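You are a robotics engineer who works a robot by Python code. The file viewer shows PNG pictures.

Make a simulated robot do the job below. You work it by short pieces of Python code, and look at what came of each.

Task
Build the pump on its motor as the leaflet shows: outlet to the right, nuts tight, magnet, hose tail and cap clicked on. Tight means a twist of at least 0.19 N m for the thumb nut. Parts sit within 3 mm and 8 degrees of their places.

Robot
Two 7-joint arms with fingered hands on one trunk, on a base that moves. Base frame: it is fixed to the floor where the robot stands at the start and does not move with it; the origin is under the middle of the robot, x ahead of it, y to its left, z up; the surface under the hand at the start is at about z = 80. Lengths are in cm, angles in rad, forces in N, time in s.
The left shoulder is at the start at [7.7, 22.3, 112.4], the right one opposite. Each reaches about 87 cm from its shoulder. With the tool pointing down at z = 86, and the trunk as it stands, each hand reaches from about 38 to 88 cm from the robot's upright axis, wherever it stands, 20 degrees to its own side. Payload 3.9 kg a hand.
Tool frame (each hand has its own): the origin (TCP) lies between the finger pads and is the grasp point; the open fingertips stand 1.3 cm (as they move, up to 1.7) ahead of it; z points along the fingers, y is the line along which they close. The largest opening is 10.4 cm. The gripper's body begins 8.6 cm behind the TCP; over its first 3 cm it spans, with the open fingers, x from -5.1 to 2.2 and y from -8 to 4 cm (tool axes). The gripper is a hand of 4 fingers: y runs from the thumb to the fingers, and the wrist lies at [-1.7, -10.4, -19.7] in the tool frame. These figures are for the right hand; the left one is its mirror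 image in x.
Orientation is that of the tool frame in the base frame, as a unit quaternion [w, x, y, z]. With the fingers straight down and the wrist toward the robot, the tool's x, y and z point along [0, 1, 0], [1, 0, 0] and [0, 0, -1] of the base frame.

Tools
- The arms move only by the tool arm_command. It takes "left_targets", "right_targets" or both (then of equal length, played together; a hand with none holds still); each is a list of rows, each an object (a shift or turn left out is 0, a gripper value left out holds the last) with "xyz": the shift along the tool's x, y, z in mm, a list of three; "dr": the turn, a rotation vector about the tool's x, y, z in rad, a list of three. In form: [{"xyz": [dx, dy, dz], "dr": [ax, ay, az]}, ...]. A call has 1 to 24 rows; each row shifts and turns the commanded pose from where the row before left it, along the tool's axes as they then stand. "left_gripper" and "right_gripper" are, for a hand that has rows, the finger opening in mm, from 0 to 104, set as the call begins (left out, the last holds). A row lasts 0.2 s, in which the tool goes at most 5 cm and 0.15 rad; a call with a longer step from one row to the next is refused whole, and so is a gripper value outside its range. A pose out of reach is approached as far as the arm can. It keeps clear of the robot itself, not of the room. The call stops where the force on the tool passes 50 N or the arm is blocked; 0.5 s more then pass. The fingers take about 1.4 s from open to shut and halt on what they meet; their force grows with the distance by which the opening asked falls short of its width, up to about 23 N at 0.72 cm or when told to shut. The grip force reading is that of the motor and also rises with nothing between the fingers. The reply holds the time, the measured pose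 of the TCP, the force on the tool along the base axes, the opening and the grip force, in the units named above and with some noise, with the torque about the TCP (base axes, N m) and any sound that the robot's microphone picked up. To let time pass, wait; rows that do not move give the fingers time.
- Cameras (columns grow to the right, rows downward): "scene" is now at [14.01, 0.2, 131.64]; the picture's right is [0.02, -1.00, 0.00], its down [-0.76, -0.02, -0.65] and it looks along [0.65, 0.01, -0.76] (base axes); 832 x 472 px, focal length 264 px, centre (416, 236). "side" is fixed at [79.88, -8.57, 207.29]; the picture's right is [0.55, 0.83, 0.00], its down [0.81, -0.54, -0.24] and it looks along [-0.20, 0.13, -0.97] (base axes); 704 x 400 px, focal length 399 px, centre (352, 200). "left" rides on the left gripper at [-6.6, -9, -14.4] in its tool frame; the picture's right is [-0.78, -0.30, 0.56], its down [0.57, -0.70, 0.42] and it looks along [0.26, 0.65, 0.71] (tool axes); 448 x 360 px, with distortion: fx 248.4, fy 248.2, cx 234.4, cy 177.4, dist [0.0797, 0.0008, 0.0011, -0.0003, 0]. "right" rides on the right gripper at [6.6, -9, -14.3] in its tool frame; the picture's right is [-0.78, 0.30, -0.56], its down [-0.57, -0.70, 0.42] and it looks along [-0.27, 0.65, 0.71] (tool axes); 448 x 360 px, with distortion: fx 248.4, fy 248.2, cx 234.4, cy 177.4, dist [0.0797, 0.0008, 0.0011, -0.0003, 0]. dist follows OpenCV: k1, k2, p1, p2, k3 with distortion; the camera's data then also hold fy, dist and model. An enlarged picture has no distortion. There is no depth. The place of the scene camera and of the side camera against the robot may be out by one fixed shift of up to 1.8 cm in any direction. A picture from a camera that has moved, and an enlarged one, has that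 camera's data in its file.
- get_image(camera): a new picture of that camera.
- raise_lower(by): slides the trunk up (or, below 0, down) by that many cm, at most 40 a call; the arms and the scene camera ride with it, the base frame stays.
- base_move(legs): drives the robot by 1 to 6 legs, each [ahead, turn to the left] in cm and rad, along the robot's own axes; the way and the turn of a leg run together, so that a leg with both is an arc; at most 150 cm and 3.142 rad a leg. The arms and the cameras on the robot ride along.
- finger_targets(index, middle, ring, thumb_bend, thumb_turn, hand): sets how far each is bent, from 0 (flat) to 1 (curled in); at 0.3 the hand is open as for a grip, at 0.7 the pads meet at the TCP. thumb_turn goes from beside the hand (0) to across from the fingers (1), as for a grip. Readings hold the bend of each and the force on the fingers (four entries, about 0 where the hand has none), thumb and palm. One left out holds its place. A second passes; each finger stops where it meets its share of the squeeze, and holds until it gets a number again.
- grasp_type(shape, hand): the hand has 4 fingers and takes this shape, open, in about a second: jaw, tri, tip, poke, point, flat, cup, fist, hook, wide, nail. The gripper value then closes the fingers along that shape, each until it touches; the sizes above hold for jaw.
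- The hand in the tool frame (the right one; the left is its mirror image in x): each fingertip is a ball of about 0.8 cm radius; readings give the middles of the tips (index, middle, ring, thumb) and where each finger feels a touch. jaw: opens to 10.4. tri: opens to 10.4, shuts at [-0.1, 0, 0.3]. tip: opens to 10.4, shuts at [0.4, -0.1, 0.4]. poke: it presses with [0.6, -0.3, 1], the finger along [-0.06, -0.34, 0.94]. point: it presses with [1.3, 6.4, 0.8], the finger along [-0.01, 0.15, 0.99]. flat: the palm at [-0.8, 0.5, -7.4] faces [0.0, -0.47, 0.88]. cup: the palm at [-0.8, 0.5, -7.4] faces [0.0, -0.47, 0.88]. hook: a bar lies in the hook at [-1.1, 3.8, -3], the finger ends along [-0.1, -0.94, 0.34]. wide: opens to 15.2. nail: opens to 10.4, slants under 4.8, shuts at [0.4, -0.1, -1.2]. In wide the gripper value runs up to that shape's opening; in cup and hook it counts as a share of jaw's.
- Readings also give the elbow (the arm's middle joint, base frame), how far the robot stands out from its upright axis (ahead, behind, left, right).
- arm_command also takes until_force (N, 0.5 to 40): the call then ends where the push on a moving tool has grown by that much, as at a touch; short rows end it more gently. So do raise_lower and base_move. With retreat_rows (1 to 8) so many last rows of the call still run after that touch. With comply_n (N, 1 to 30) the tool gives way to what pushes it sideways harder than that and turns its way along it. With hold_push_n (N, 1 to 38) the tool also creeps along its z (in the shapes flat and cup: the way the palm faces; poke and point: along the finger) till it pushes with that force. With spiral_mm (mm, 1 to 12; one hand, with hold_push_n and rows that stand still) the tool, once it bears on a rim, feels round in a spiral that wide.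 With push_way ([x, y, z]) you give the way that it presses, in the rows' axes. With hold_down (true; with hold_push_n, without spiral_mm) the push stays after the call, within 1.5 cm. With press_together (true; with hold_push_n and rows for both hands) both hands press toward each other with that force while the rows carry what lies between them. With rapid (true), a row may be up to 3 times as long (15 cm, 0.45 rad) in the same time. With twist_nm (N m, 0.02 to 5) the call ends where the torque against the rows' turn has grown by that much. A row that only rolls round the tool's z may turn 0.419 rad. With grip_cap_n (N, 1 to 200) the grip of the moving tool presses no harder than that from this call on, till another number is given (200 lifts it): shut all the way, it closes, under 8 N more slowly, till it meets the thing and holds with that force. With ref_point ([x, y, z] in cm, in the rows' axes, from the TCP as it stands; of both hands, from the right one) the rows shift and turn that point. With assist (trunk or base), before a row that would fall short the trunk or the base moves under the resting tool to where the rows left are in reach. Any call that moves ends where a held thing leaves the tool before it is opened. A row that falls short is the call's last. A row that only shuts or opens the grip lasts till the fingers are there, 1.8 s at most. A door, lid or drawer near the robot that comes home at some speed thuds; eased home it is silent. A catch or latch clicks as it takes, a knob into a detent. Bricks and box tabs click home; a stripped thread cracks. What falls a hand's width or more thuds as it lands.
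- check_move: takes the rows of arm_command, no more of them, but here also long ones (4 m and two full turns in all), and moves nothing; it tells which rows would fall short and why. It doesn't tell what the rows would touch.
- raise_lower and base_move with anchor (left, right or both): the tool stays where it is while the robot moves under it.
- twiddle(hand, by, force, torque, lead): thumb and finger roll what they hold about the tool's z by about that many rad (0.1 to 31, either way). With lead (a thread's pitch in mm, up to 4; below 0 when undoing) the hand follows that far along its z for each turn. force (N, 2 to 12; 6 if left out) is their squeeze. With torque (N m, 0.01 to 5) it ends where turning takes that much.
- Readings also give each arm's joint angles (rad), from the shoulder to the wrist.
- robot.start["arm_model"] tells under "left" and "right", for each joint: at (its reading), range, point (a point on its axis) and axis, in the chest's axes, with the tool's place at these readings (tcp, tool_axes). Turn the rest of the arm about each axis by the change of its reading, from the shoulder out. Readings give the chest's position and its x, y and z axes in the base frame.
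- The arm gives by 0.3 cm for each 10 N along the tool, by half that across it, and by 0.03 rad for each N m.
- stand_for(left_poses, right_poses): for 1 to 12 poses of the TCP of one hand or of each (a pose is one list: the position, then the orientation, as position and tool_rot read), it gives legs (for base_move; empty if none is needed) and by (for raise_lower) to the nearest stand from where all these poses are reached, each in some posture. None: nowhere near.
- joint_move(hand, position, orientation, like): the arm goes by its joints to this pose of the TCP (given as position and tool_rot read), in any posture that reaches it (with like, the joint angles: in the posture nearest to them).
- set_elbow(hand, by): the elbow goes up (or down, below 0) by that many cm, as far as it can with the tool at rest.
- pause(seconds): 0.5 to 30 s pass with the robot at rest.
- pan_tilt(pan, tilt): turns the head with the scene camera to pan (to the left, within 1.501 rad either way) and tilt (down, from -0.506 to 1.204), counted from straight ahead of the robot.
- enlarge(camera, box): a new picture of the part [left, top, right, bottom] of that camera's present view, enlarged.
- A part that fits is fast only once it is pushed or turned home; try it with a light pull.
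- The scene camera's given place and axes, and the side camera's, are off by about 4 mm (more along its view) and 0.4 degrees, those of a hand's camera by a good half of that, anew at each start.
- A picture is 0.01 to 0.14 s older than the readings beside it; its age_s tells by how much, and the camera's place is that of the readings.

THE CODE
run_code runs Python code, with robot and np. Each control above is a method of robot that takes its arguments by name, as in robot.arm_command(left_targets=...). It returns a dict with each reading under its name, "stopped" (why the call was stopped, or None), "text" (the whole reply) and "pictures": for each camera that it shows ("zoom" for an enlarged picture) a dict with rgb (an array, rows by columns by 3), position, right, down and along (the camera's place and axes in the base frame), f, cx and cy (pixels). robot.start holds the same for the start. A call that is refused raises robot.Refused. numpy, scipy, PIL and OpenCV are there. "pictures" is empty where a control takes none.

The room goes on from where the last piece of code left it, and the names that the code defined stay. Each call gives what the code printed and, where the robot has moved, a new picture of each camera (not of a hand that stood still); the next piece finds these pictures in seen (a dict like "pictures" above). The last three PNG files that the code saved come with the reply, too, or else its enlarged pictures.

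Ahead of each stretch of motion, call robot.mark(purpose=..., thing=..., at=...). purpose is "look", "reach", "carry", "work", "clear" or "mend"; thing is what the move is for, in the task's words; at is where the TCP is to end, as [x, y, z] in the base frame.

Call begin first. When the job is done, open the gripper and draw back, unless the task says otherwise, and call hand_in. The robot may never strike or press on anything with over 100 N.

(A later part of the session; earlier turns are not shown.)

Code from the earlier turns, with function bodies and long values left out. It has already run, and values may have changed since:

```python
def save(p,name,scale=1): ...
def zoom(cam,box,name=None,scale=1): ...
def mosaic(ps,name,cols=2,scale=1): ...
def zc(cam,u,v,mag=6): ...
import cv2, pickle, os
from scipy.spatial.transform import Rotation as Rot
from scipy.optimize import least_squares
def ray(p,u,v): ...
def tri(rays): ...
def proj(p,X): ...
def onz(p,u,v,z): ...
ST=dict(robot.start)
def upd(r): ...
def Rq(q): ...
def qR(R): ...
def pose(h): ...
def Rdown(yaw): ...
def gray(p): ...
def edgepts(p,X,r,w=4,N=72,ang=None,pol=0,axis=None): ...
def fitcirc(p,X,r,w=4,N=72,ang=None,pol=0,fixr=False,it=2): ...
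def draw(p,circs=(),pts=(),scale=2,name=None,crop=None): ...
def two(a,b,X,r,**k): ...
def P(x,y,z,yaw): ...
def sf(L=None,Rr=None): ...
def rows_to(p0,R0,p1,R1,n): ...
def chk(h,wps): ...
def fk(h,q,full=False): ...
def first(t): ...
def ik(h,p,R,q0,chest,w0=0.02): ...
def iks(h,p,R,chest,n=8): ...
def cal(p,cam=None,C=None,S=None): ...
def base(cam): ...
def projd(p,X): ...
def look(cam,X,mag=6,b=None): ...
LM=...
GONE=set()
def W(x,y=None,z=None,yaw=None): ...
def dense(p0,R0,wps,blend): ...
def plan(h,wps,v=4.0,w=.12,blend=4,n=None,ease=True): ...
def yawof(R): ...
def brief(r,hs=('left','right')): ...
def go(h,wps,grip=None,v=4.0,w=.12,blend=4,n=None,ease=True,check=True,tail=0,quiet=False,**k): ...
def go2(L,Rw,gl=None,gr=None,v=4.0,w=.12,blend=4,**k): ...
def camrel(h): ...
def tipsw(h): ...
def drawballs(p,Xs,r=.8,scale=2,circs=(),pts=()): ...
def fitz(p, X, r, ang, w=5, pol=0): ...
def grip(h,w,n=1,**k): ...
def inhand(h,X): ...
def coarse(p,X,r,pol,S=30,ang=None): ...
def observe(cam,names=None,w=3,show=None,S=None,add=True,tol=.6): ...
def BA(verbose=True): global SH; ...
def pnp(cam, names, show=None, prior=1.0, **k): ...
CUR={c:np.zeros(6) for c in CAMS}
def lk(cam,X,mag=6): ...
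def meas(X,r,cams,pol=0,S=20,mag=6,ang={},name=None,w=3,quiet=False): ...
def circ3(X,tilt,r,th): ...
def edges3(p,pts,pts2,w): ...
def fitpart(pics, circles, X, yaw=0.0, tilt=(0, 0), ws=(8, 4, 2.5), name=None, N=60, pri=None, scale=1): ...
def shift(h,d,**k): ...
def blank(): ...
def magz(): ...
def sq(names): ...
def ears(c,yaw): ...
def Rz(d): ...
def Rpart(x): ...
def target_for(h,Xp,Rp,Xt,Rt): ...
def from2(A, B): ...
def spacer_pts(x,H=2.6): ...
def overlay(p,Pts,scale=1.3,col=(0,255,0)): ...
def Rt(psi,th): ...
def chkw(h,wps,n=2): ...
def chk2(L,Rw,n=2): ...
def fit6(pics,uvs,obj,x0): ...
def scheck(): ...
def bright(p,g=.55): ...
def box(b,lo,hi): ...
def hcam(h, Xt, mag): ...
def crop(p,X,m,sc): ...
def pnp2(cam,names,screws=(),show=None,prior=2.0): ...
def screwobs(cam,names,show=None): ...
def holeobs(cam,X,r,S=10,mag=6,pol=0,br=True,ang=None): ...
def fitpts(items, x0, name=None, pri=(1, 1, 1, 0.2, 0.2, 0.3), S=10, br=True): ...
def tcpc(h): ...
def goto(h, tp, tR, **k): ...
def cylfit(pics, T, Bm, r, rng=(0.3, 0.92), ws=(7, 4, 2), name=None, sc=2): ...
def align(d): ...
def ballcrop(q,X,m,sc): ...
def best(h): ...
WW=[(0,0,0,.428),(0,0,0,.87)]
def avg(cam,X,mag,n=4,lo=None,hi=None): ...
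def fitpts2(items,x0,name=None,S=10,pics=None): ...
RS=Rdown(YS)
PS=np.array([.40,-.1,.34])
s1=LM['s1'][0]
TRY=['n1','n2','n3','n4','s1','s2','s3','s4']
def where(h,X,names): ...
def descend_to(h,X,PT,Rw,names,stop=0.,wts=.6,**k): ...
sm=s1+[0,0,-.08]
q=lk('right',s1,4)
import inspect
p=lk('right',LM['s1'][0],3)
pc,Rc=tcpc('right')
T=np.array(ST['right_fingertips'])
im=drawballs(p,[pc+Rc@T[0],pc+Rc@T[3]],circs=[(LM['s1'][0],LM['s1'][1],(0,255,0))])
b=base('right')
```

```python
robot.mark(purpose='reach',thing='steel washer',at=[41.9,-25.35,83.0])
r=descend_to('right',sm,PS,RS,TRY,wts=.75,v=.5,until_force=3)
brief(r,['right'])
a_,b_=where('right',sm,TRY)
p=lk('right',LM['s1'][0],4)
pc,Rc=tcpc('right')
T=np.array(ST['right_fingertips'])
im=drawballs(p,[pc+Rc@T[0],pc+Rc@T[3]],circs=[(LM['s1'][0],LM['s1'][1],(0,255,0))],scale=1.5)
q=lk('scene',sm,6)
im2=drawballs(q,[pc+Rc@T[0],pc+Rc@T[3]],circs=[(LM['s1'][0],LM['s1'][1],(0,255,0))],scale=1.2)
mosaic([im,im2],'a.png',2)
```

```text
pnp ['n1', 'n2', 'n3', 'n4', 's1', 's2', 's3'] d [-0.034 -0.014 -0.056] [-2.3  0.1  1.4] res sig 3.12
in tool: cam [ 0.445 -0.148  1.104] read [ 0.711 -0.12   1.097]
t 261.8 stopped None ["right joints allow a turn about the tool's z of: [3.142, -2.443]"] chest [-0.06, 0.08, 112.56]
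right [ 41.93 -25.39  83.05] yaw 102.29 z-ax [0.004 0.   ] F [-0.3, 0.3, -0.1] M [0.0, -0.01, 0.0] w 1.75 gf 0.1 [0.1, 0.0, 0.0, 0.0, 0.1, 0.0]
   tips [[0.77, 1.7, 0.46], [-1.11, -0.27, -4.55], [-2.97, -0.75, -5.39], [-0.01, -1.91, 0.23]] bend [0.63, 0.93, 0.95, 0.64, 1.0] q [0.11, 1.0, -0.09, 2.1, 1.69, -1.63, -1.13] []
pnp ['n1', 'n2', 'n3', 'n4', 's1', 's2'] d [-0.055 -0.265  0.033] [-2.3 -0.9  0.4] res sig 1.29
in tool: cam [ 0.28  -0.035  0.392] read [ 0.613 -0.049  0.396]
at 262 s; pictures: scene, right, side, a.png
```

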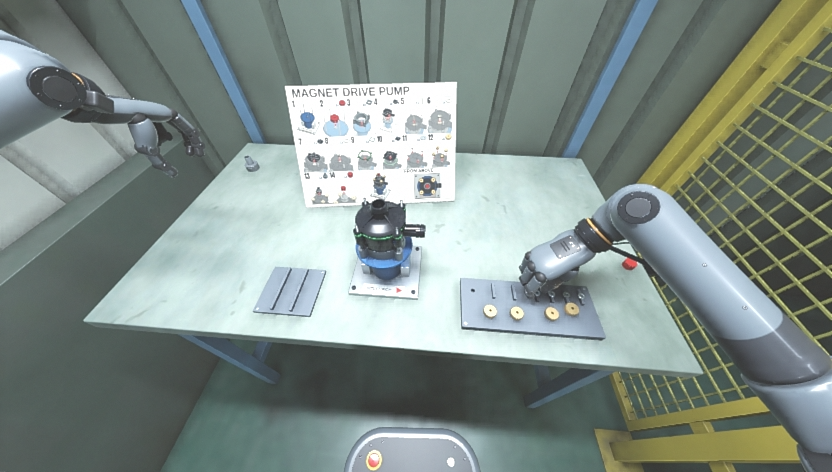

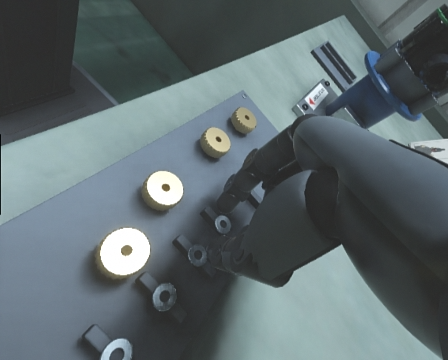

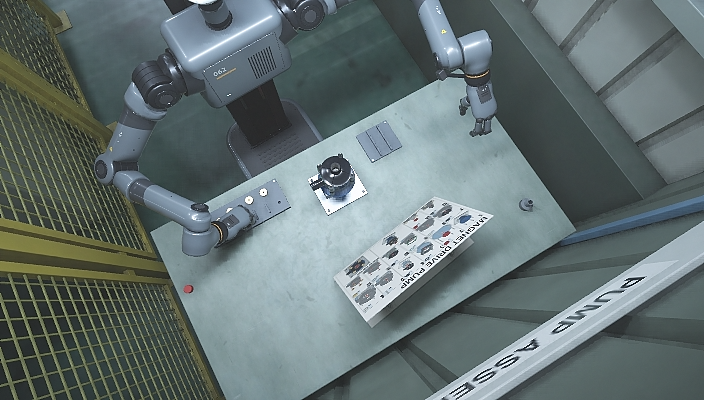

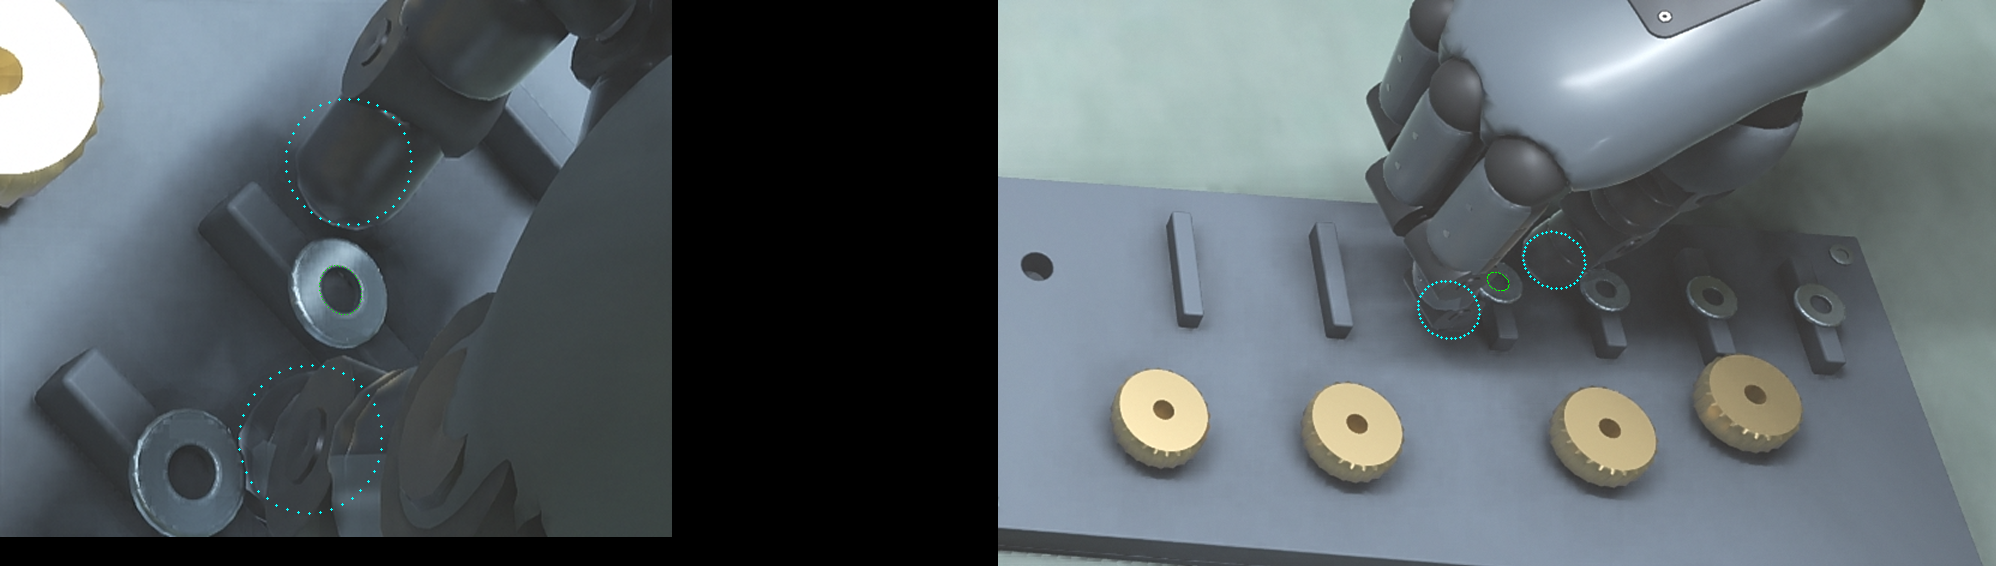

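```python
def pinch(h,e,cap,n=7,w=0):
    rows=[{'xyz':[float(x)*10 for x in e]}]+[{'xyz':[0,0,0]}]*n
    r=upd(robot.arm_command(**{h+'_targets':rows,h+'_gripper':float(w)},grip_cap_n=cap)); brief(r,[h]); return r
r=pinch('right',[-.02,.04,.07],6)
GONE.add('s1')
pnp2('right',TRY)
p=lk('right',LM['s1'][0],6)
pc,Rc=tcpc('right')
T=np.array(ST['right_fingertips'])
im=drawballs(p,[pc+Rc@T[0],pc+Rc@T[3]],circs=[(LM['s1'][0],LM['s1'][1],(0,255,0))],scale=1.5)
q=lk('scene',sm,6)
mosaic([im,crop(q,sm,110,2.5)],'a.png',2)
```

```text
t 264.0 stopped None ["right joints allow a turn about the tool's z of: [3.142, -2.443]"] chest [-0.05, 0.09, 112.56]
right [ 41.95 -25.33  82.85] yaw 102.29 z-ax [0.004 0.   ] F [0.9, 1.1, -0.4] M [-0.01, 0.01, 0.02] w 0.31 gf 6.2 [6.9, 0.0, 0.0, 0.0, 6.8, 0.0]
   tips [[0.75, 1.03, 0.6], [-1.08, -0.19, -5.74], [-2.95, -0.49, -6.38], [-0.12, -1.17, 0.34]] bend [0.66, 1.0, 1.0, 0.68, 1.0] q [0.12, 0.99, -0.09, 2.1, 1.69, -1.62, -1.13] [('right_mean force', [0.09, -0.06, 0.39]), ('right_touch', [[0.58, 0.62, 0.47], None, None, [0.06, -0.57, 0.4]])]
pnp ['n1', 'n2', 'n3', 'n4', 's2', 's3'] d [-0.009 -0.204  0.09 ] [-2.2 -1.4 -0.5] res sig 0.94
at 264 s; pictures: scene, right, side, a.png
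```

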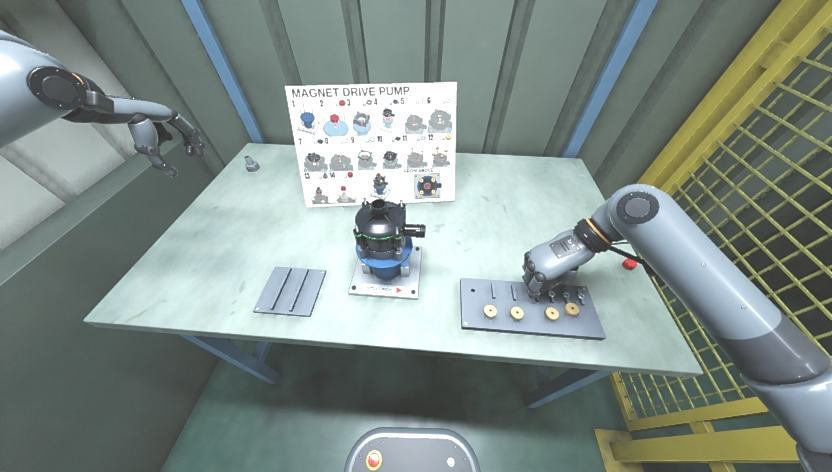

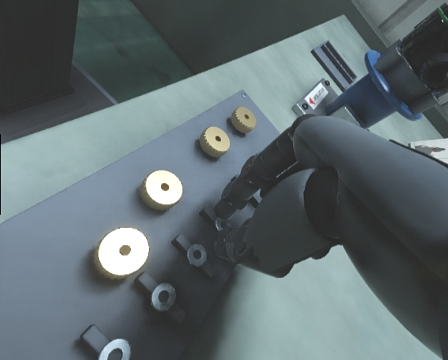

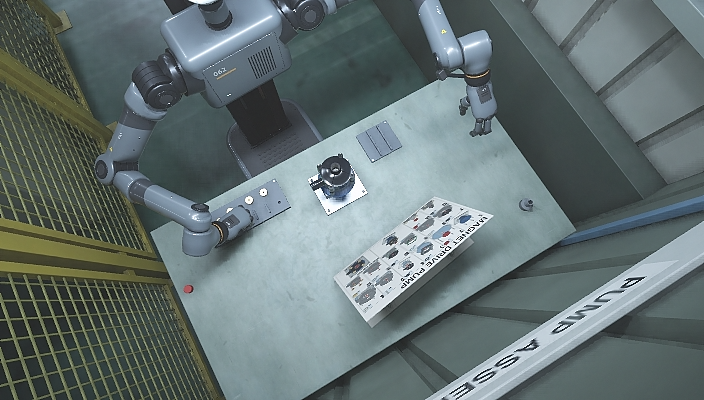

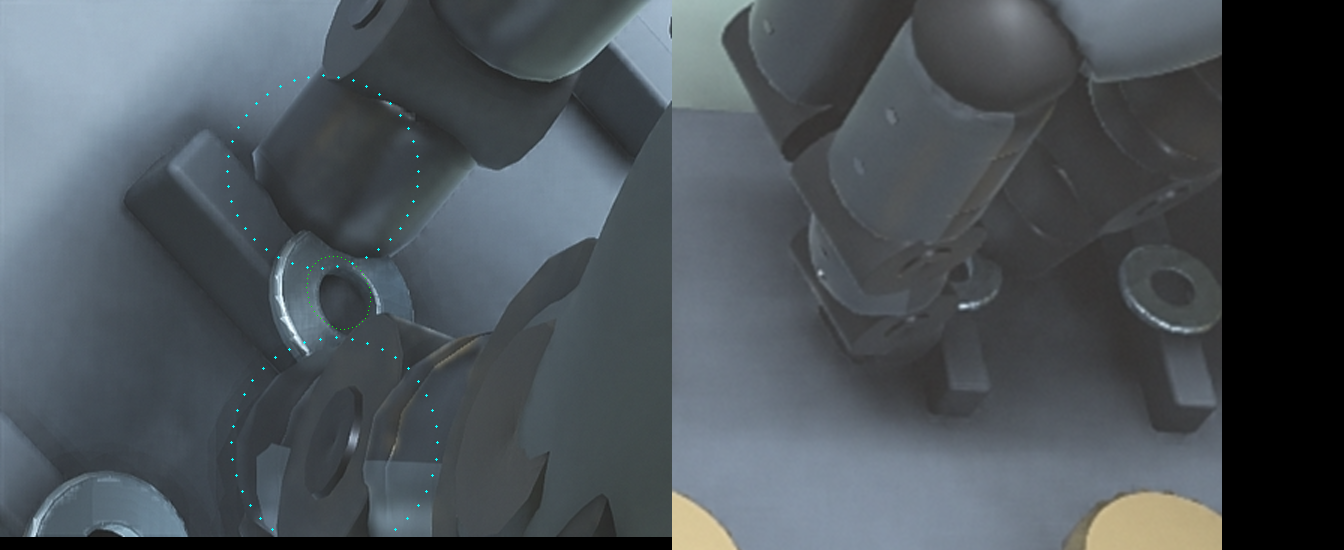

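```python
print(WW)
pa=avg('right',LM['s1'][0],6,4)
def bigcrop(p,X,m,sc,g=.7):
    im=crop(p,X,m,sc).astype(float); lo,hi=np.percentile(im,1),np.percentile(im,99.7); return (np.clip((im-lo)/(hi-lo),0,1)**g*255).astype(np.uint8)
save(bigcrop(pa,LM['s1'][0],90,5),'a.png') if False else mosaic([bigcrop(pa,LM['s1'][0],90,5)],'a.png',1)
print(pc,Rc.T@(sm-pc))
```

```text
[(0, 0, 0, 0.428), (0, 0, 0, 0.87)]
[ 41.672 -25.414  82.98 ] [ 0.355 -0.081  0.328]
at 264 s; pictures: a.png
```

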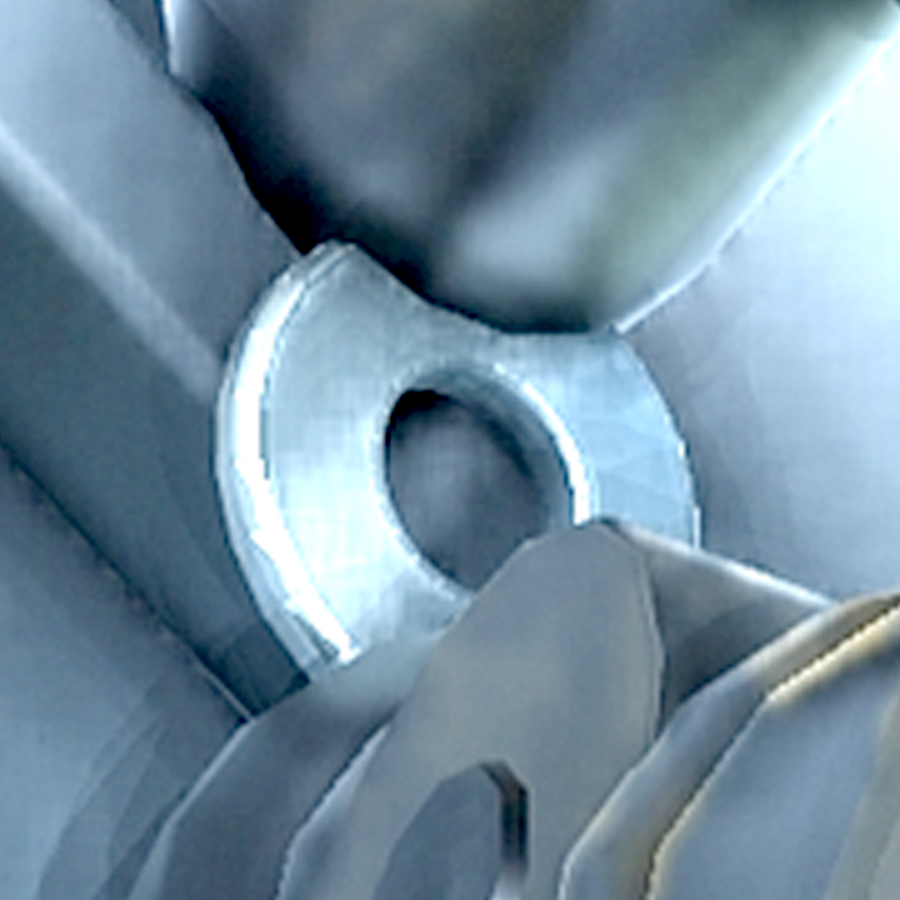

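```python
pb=avg('right',LM['s2'][0],6,4)
def ov(p,X,m,sc,circs,tilt=(0,0),Xc=None,g=.7):
    c=proj(p,X if Xc is None else Xc)[0]; im=bigcrop(p,X if Xc is None else Xc,m,sc,g).copy()
    th=np.linspace(0,2*np.pi,60,endpoint=False);Rt=Rot.from_rotvec([tilt[0],tilt[1],0]).as_matrix()
    for (cz,r,col) in circs:
        P=X+np.c_[r*np.cos(th),r*np.sin(th),cz+0*th]@Rt.T
        for u,v in (proj(p,P)-c+m)*sc: cv2.circle(im,(int(u),int(v)),1,col,-1)
    return im
SW=[(0,.3,(0,255,0)),(0,.65,(0,255,0)),(-.15,.3,(255,0,0)),(-.15,.65,(255,0,0))]
mosaic([ov(pa,LM['s1'][0],90,5,SW),ov(pb,LM['s2'][0],90,5,SW)],'a.png',2)
```

```text
at 264 s; pictures: a.png
```

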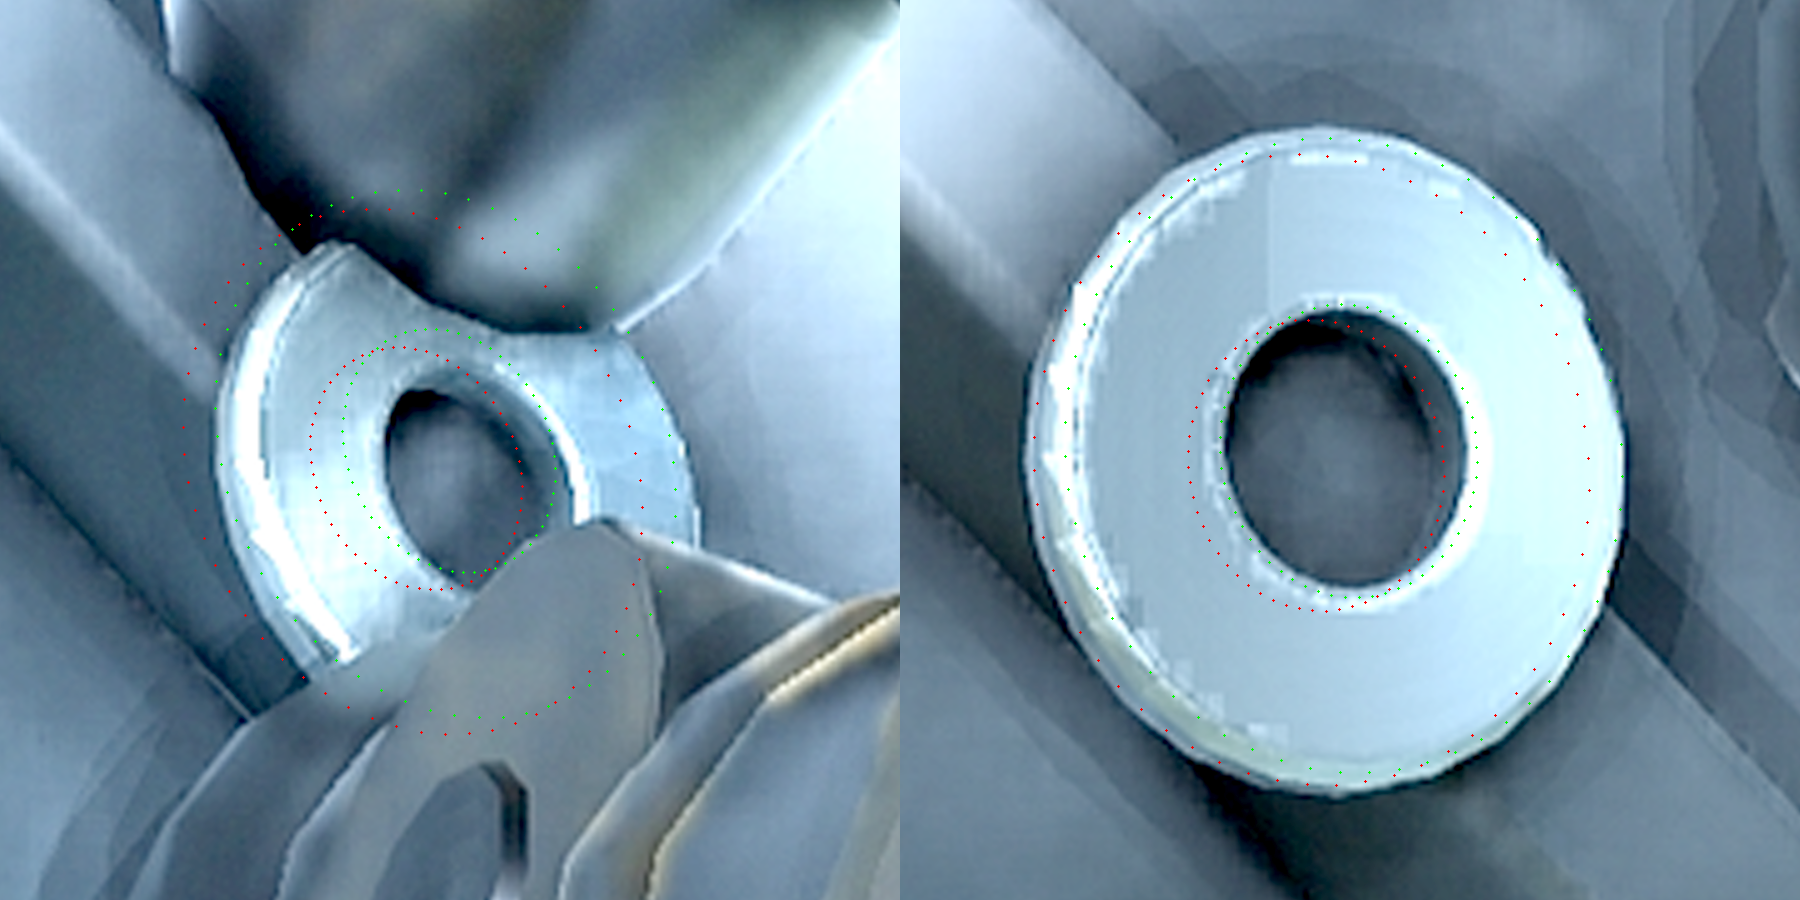

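```python
def pickfit(p,Xc,m,sc,groups,X0,pri=(1,1,1,.3,.3),tilt0=(0,0),zpri=None):
    # groups: list of (cz,r,[crop px points]); returns centre & tilt
    c=proj(p,Xc)[0];th=np.linspace(0,2*np.pi,360,endpoint=False)
    def f(x):
        Rt=Rot.from_rotvec([x[3],x[4],0]).as_matrix();e=[]
        for cz,r,pts in groups:
            uv=proj(p,x[:3]+np.c_[r*np.cos(th),r*np.sin(th),cz+0*th]@Rt.T)
            for q in pts:
                q=np.array(q)/sc-m+c; d=np.linalg.norm(uv-q,axis=1);k=d.argmin();t=uv[(k+1)%360]-uv[k-1];n=np.array([t[1],-t[0]])/np.linalg.norm(t);e.append(n@(q-uv[k])/.6)
        return np.r_[e,(x-np.r_[X0,tilt0])/np.array(pri)]
    s=least_squares(f,np.r_[X0,tilt0]);print('pick',s.x[:3],np.degrees(s.x[3:]).round(1),'rms',np.sqrt(np.mean(s.fun[:-5]**2))*.6);return s.x
G=[(-.03,.287,[(388,430),(390,470),(402,520),(425,560),(455,585)]),(-.03,.287,[(490,378),(528,405),(562,455),(574,500)]),
   (-.11,.665,[(217,450),(228,370),(228,540),(262,615),(305,672)]),(-.04,.665,[(620,332),(660,390),(688,465),(698,530)])]
x=pickfit(pa,LM['s1'][0],90,5,G,LM['s1'][0],pri=(1,1,.06,.3,.3))
pc,Rc=tcpc('right');WS=Rc.T@(x[:3]-pc);print('washer top in tool',WS,'normal',Rc.T@Rot.from_rotvec([x[3],x[4],0]).as_matrix()[:,2])
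mosaic([ov(pa,x[:3],90,5,[(-.03,.287,(0,255,0)),(-.04,.665,(0,255,0)),(-.11,.665,(255,0,0))],x[3:],LM['s1'][0])],'a.png',1)
```

```text
pick [ 41.44  -25.6    82.783] [-3.2 -0.4] rms 1.2765255355257863
washer top in tool [ 0.267 -0.132  0.197] normal [-0.008  0.054 -0.999]
at 264 s; pictures: a.png
```

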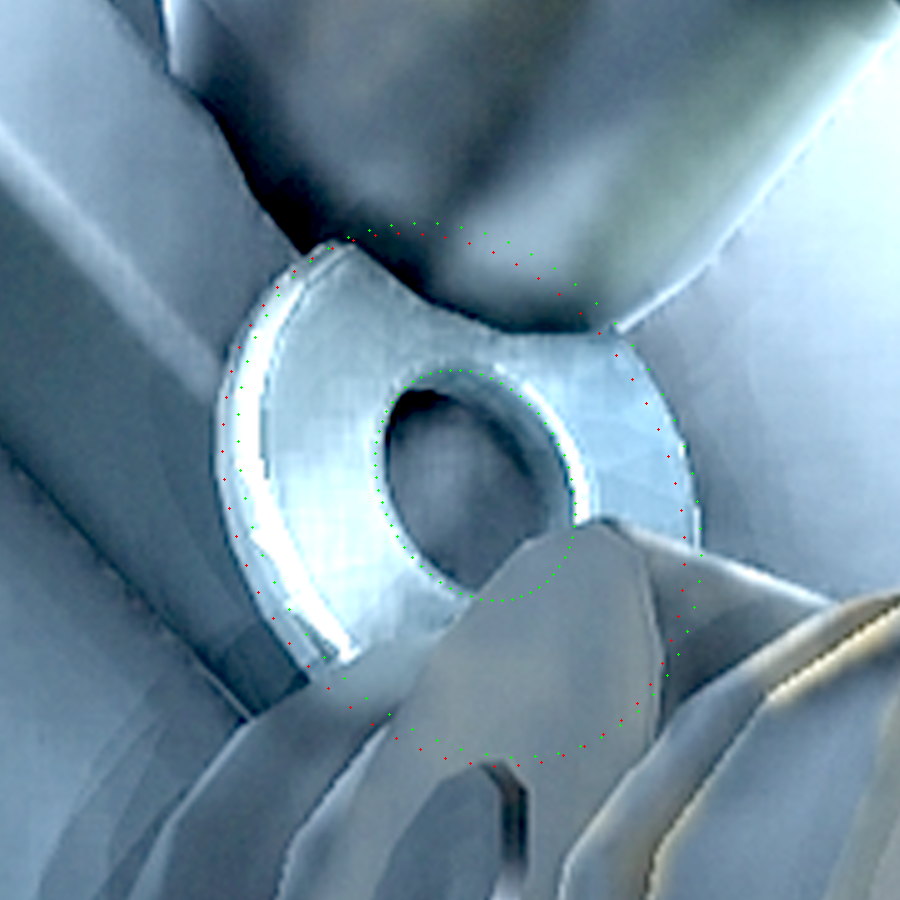

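```python
WS=np.array([.27,-.08,.26])
R1=Rdown(105); tp=LM['NR'][0]+[0,0,.85]-R1@WS
p,R=pose('right')
robot.mark(purpose='carry',thing='steel washer',at=(tp-[0,0,1.4]).tolist())
r=go('right',[W(p+[0,0,4],R),W(43,-14,101,104),W(tp+[0,-1,2.5],R1),W(tp,R1)],v=3.2,blend=3,tail=1)
STUD=['NL','NR','FL','FR','spig']
a_,b_=where('right',LM['NR'][0],STUD)
pc,Rc=tcpc('right');Xw=pc+Rc@WS
pa=avg('right',Xw,6,3);ps=avg('scene',Xw,6,4)
mosaic([ov(pa,Xw,110,4,[(-.03,.287,(0,255,0)),(-.04,.665,(0,255,0))]),ov(ps,Xw,88,5,[(-.03,.287,(0,255,0)),(-.04,.665,(0,255,0))])],'a.png',2)
```

```text
t 267.4 stopped None ["right joints allow a turn about the tool's z of: [3.665, -2.793]"] chest [-0.04, 0.08, 112.56]
right [44.42  2.96 99.99] yaw 104.82 z-ax [-0.004 -0.003] F [-0.3, -0.2, 0.6] M [-0.03, 0.0, 0.0] w 0.44 gf 6.2 [7.4, 0.1, 0.0, 0.0, 7.3, 0.0]
   tips [[0.75, 1.03, 0.6], [-1.08, -0.19, -5.74], [-2.98, -0.39, -6.55], [-0.04, -1.3, 0.27]] bend [0.67, 1.0, 1.0, 0.67, 1.0] q [0.98, 0.62, -0.58, 2.03, 1.64, -1.58, -0.41] [('right_touch', [[0.52, 0.51, 0.43], None, None, [0.17, -0.67, 0.36]])]
pnp ['FR'] d [-0.059 -0.053  0.036] [ 0.1 -0.1  0. ] res sig 0.02
in tool: cam [ 0.116 -0.149  0.998] read [ 0.275 -0.062  1.057]
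at 267 s; pictures: scene, right, side, a.png
```

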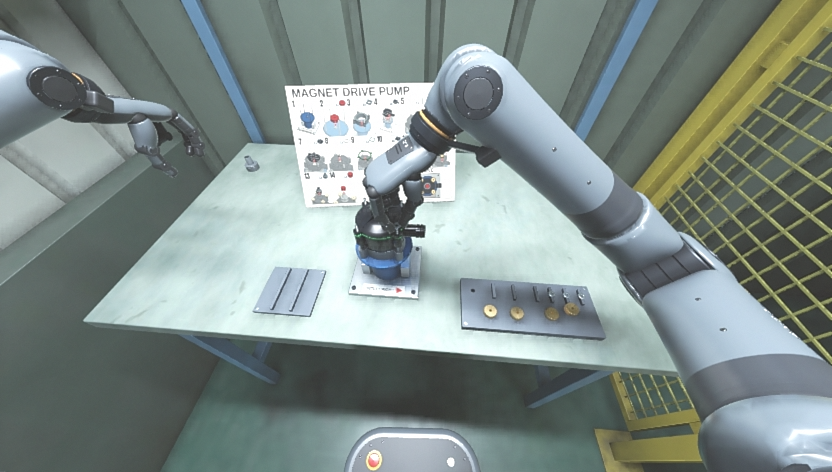

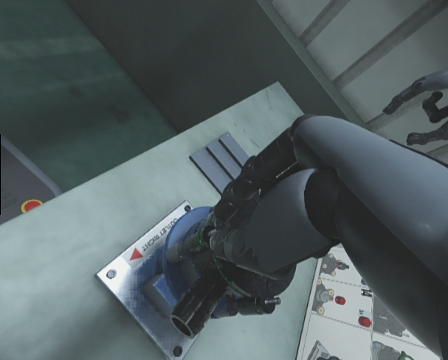

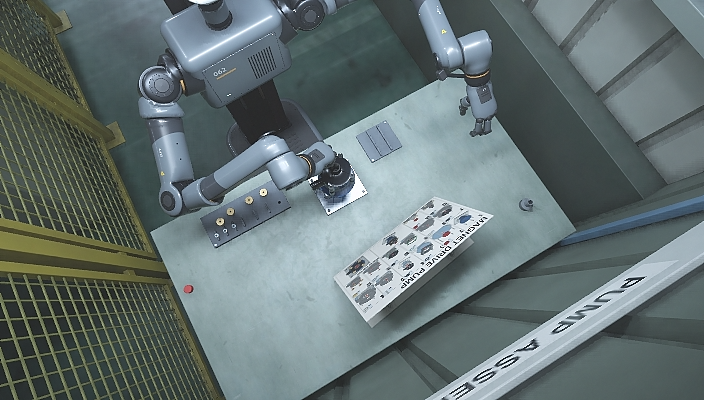

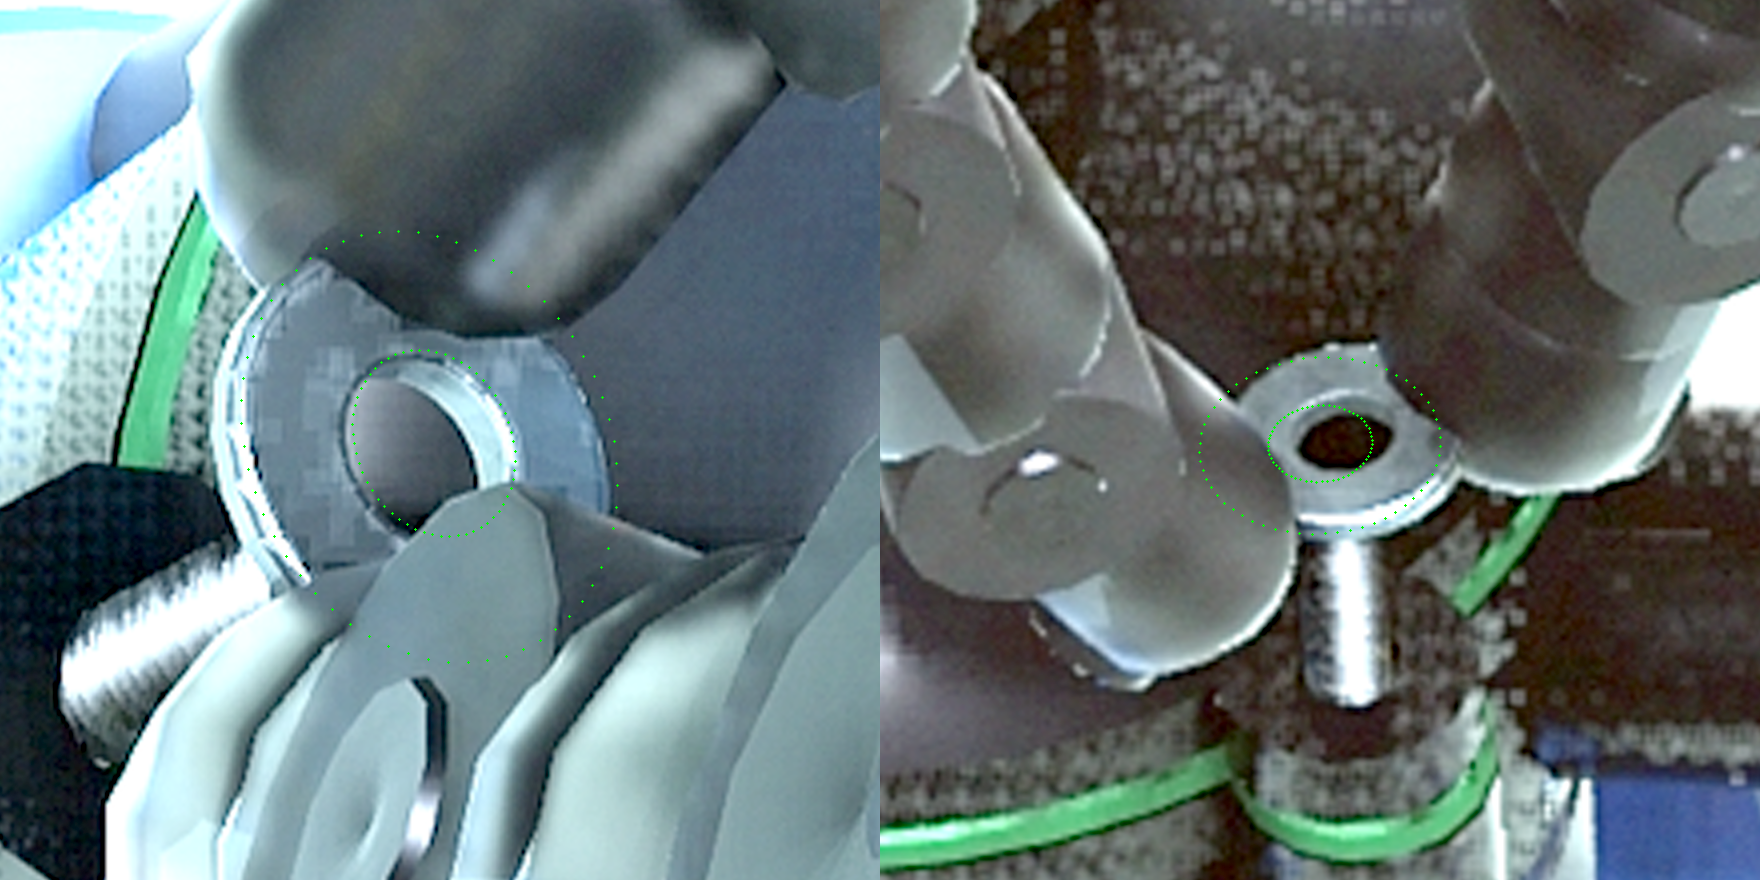

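```python
def c2p(p,Xc,m,sc,q): return np.array(q)/sc-m+proj(p,Xc)[0]
def studov(im,p,Xc,m,sc,S,r=.245,z0=97.56,col=(255,0,255)):
    c=proj(p,Xc)[0];d=S-p['position'];n=np.array([-d[1],d[0],0]);n/=np.linalg.norm(n)
    for z in np.arange(z0,S[2]-.08,.06):
        for s in(-1,1):
            u,v=(proj(p,np.array([S[0],S[1],z])+s*r*n)[0]-c+m)*sc;cv2.circle(im,(int(u),int(v)),1,col,-1)
    for z in np.arange(z0,S[2]+1.6,.08):
        u,v=(proj(p,np.array([S[0],S[1],z]))[0]-c+m)*sc;cv2.circle(im,(int(u),int(v)),1,(255,255,0),-1)
    th=np.linspace(0,2*np.pi,30)
    for u,v in (proj(p,S+.14*np.c_[np.cos(th),np.sin(th),0*th])-c+m)*sc: cv2.circle(im,(int(u),int(v)),1,col,-1)
    return im
Y,e=tri([ray(pa,*c2p(pa,Xw,110,4,(428,446))),ray(ps,*c2p(ps,Xw,88,5,(465,436)))]);print(Y,e,Rc.T@(Y-pc),LM['NR'][0])
C=[(-.0,.287,(0,255,0)),(-.02,.665,(0,255,0))]
mosaic([studov(ov(pa,Y,110,4,C,Xc=Xw),pa,Xw,110,4,LM['NR'][0]),studov(ov(ps,Y,88,5,C,Xc=Xw),ps,Xw,88,5,LM['NR'][0])],'a.png',2)
```

```text
[43.946  2.718 99.783] [np.float64(0.014348310137845047), np.float64(0.014348310137834362)] [ 0.358 -0.2    0.15 ] [44.166  2.827 98.934]
at 267 s; pictures: a.png
```

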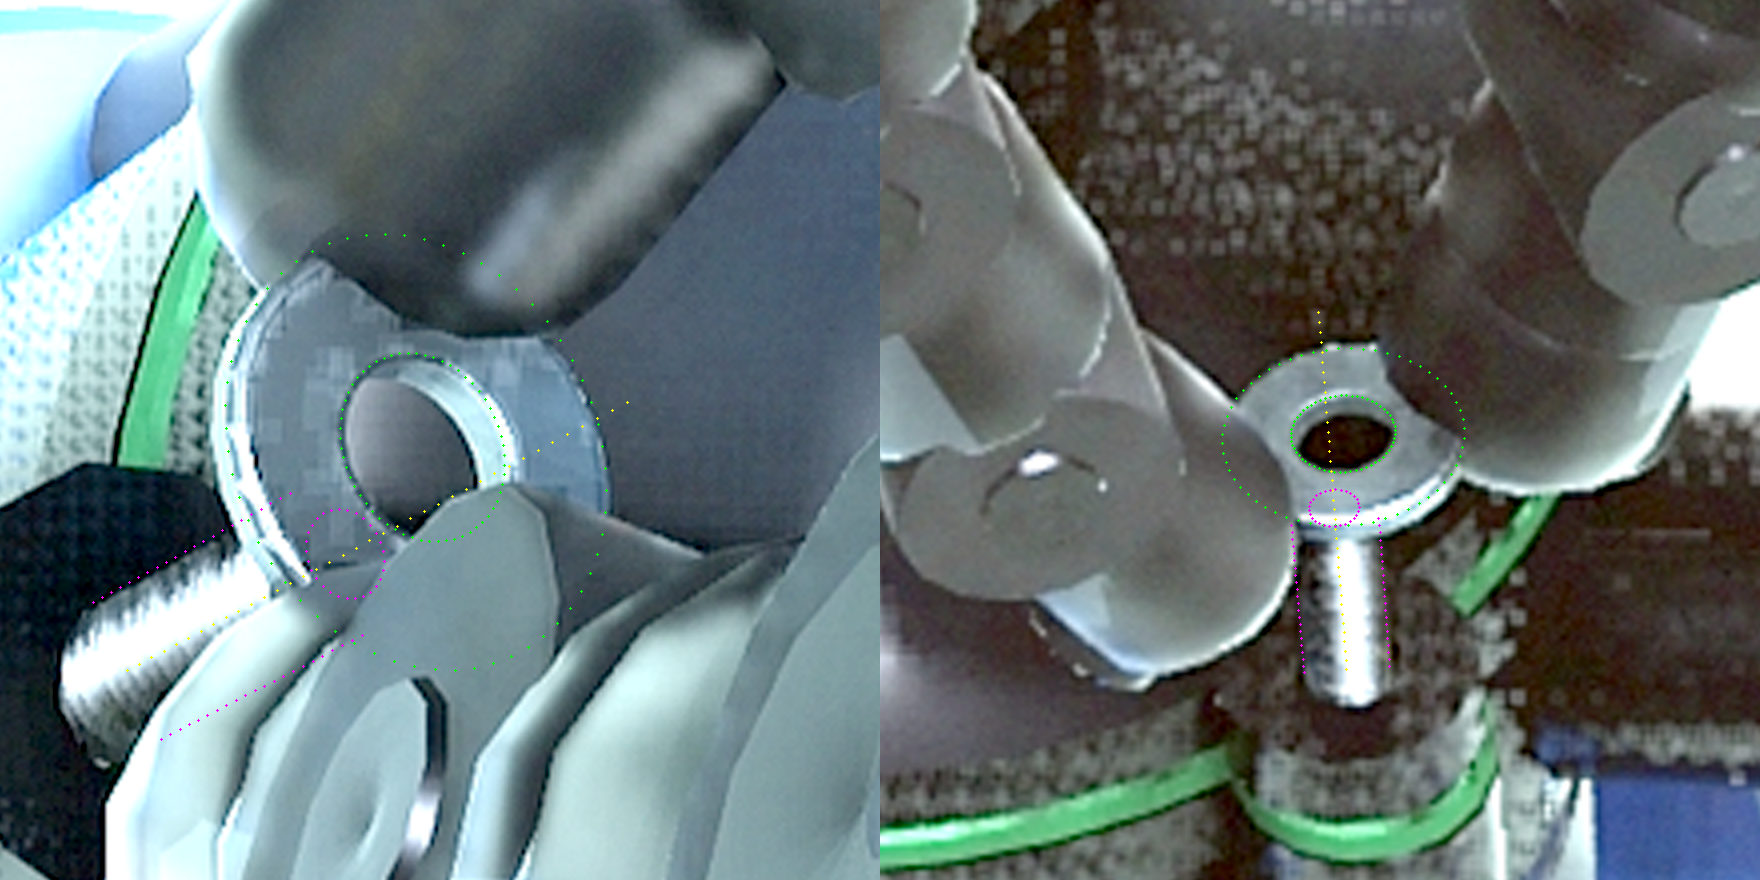

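```python
WS=Rc.T@(Y-pc)
def show2(S,Xw,cams=('right','scene'),C=[(-.0,.287,(0,255,0)),(-.02,.665,(0,255,0))],ms={'right':(110,4),'scene':(88,5),'left':(110,4),'side':(44,10)},name='a.png'):
    P={c:avg(c,Xw,6,4) for c in cams}
    mosaic([studov(ov(P[c],Xw,*ms[c],C),P[c],Xw,*ms[c],S) for c in cams],name,len(cams));return P
r=shift('right',[.22,.10,-.5],v=.4,tail=1)
pnp2('right',STUD);pc,Rc=tcpc('right');Xw=pc+Rc@WS;print(Xw,Xw-LM['NR'][0])
P=show2(LM['NR'][0],Xw)
```

```text
t 268.3 stopped None ["right joints allow a turn about the tool's z of: [3.142, -2.793]"] chest [-0.04, 0.1, 112.56]
right [44.84  3.11 99.49] yaw 104.82 z-ax [-0.004 -0.001] F [-0.2, 0.0, -0.1] M [-0.04, -0.01, -0.04] w 0.44 gf 6.0 [7.3, 0.0, 0.0, 0.1, 7.3, 0.0]
   tips [[0.75, 1.03, 0.6], [-1.08, -0.19, -5.74], [-2.98, -0.39, -6.55], [-0.04, -1.3, 0.27]] bend [0.67, 1.0, 1.0, 0.67, 1.0] q [0.97, 0.62, -0.58, 2.02, 1.63, -1.58, -0.42] [('right_touch', [[0.62, 0.49, 0.49], None, None, [0.21, -0.66, 0.33]])]
pnp ['FR'] d [-0.023 -0.022  0.015] [ 0.1 -0.1  0. ] res sig 0.01
[44.298  2.732 99.361] [ 0.132 -0.095  0.426]
at 268 s; pictures: scene, right, side, a.png
```

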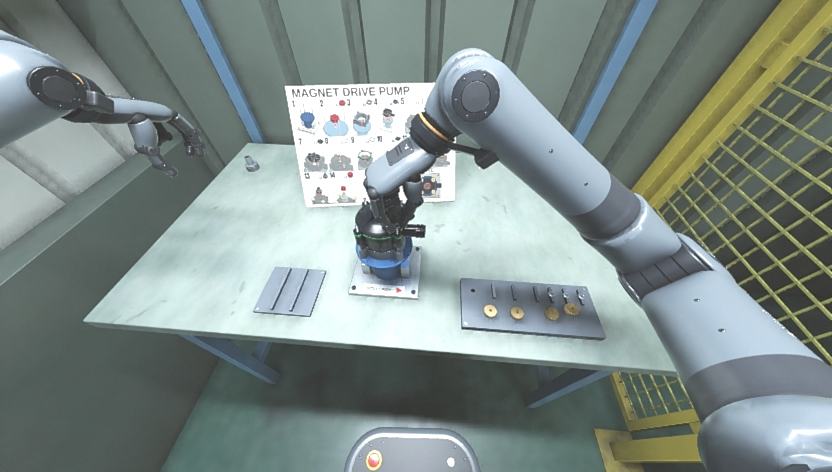

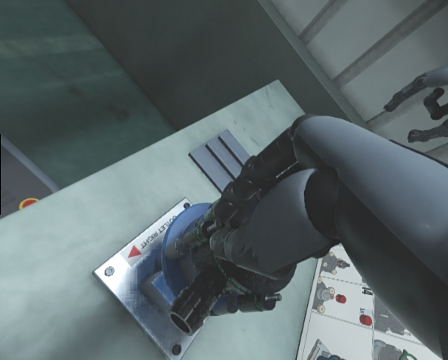

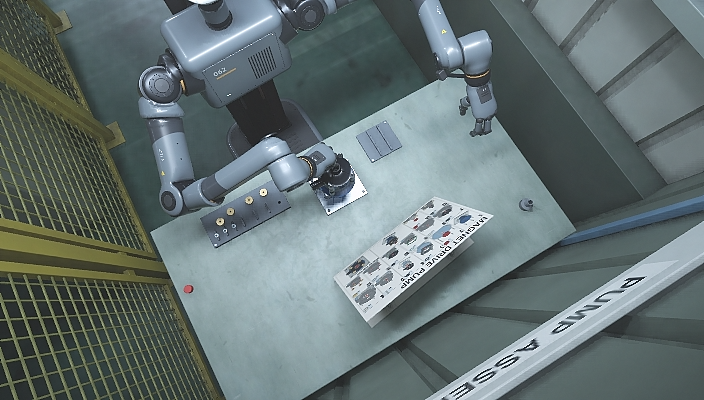

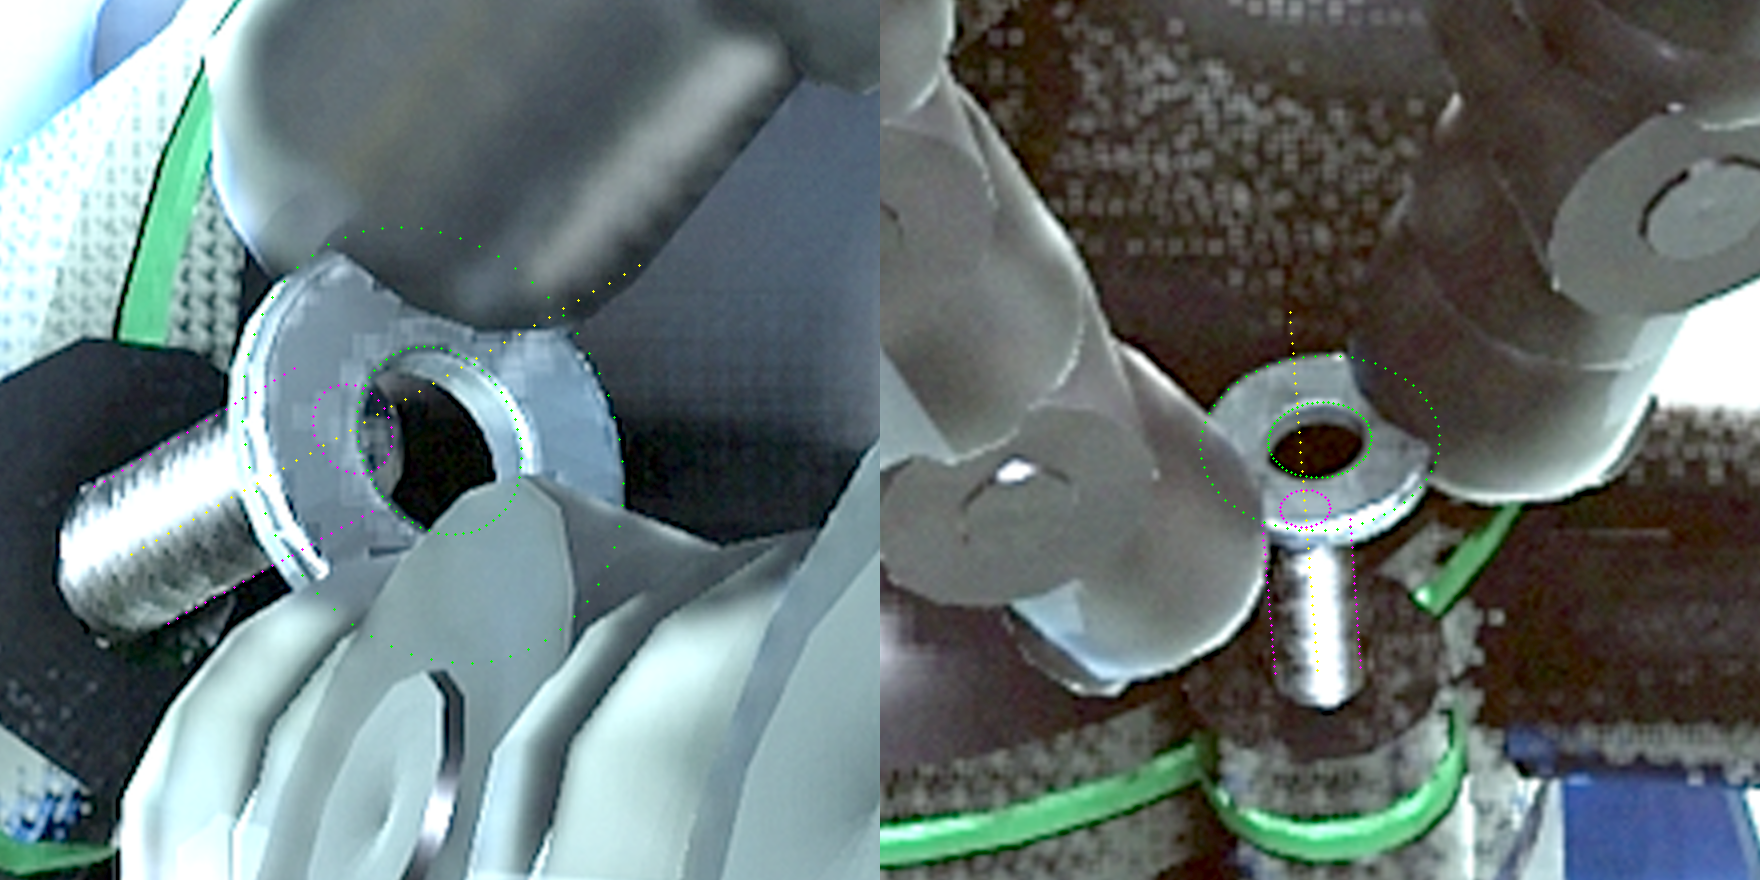

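```python
def rel(h,steps,**k):
    p,R=pose(h); rows=[{'xyz':[float(x) for x in R.T@np.array(s,float)*10]} for s in steps]
    q=k.pop('quiet',False); g=k.pop('grip',None)
    if g is not None: k[h+'_gripper']=float(g)
    r=upd(robot.arm_command(**{h+'_targets':rows},**k))
    if not q: brief(r,[h])
    return r
r=rel('right',[[-.11,.06,-.05],[0,0,-.1],[0,0,-.15],[0,0,-.2],[0,0,-.18]],until_force=1.8)
pnp2('right',STUD);pc,Rc=tcpc('right');Xw=pc+Rc@WS;print(Xw,Xw-LM['NR'][0])
P=show2(LM['NR'][0],Xw)
```

```text
t 269.8 stopped stopped in row 5 (right hand): the force on the tool changed by as much as was asked; the commanded pose now lies on the row's line, as far along as the tool got ["right joints allow a turn about the tool's z of: [3.142, -2.793]", "stopped in row 5 (right hand): the force on the tool changed by as much as was asked; the commanded pose now lies on the row's line, as far along as the tool got"] chest [-0.04, 0.11, 112.56]
right [44.7   3.15 99.11] yaw 104.82 z-ax [-0.004 -0.001] F [-0.4, 0.5, -1.1] M [0.0, 0.02, -0.02] w 0.43 gf 5.2 [3.6, 0.0, 0.0, 0.0, 3.1, 0.1]
   tips [[0.74, 0.64, 0.4], [-1.08, -0.19, -5.74], [-2.94, -0.34, -6.44], [-0.09, -0.83, 0.22]] bend [0.7, 1.0, 1.0, 0.68, 1.0] q [0.96, 0.62, -0.59, 2.02, 1.62, -1.57, -0.42] [('right_touch', [[0.62, 0.08, 0.4], None, None, [0.43, -0.26, 0.36]])]
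pnp ['FR'] d [ 0.132 -0.078  0.012] [ 0.2  0.2 -0.1] res sig 0.04
[44.254  2.887 98.897] [ 0.088  0.059 -0.038]
at 270 s; pictures: scene, right, side, a.png
```

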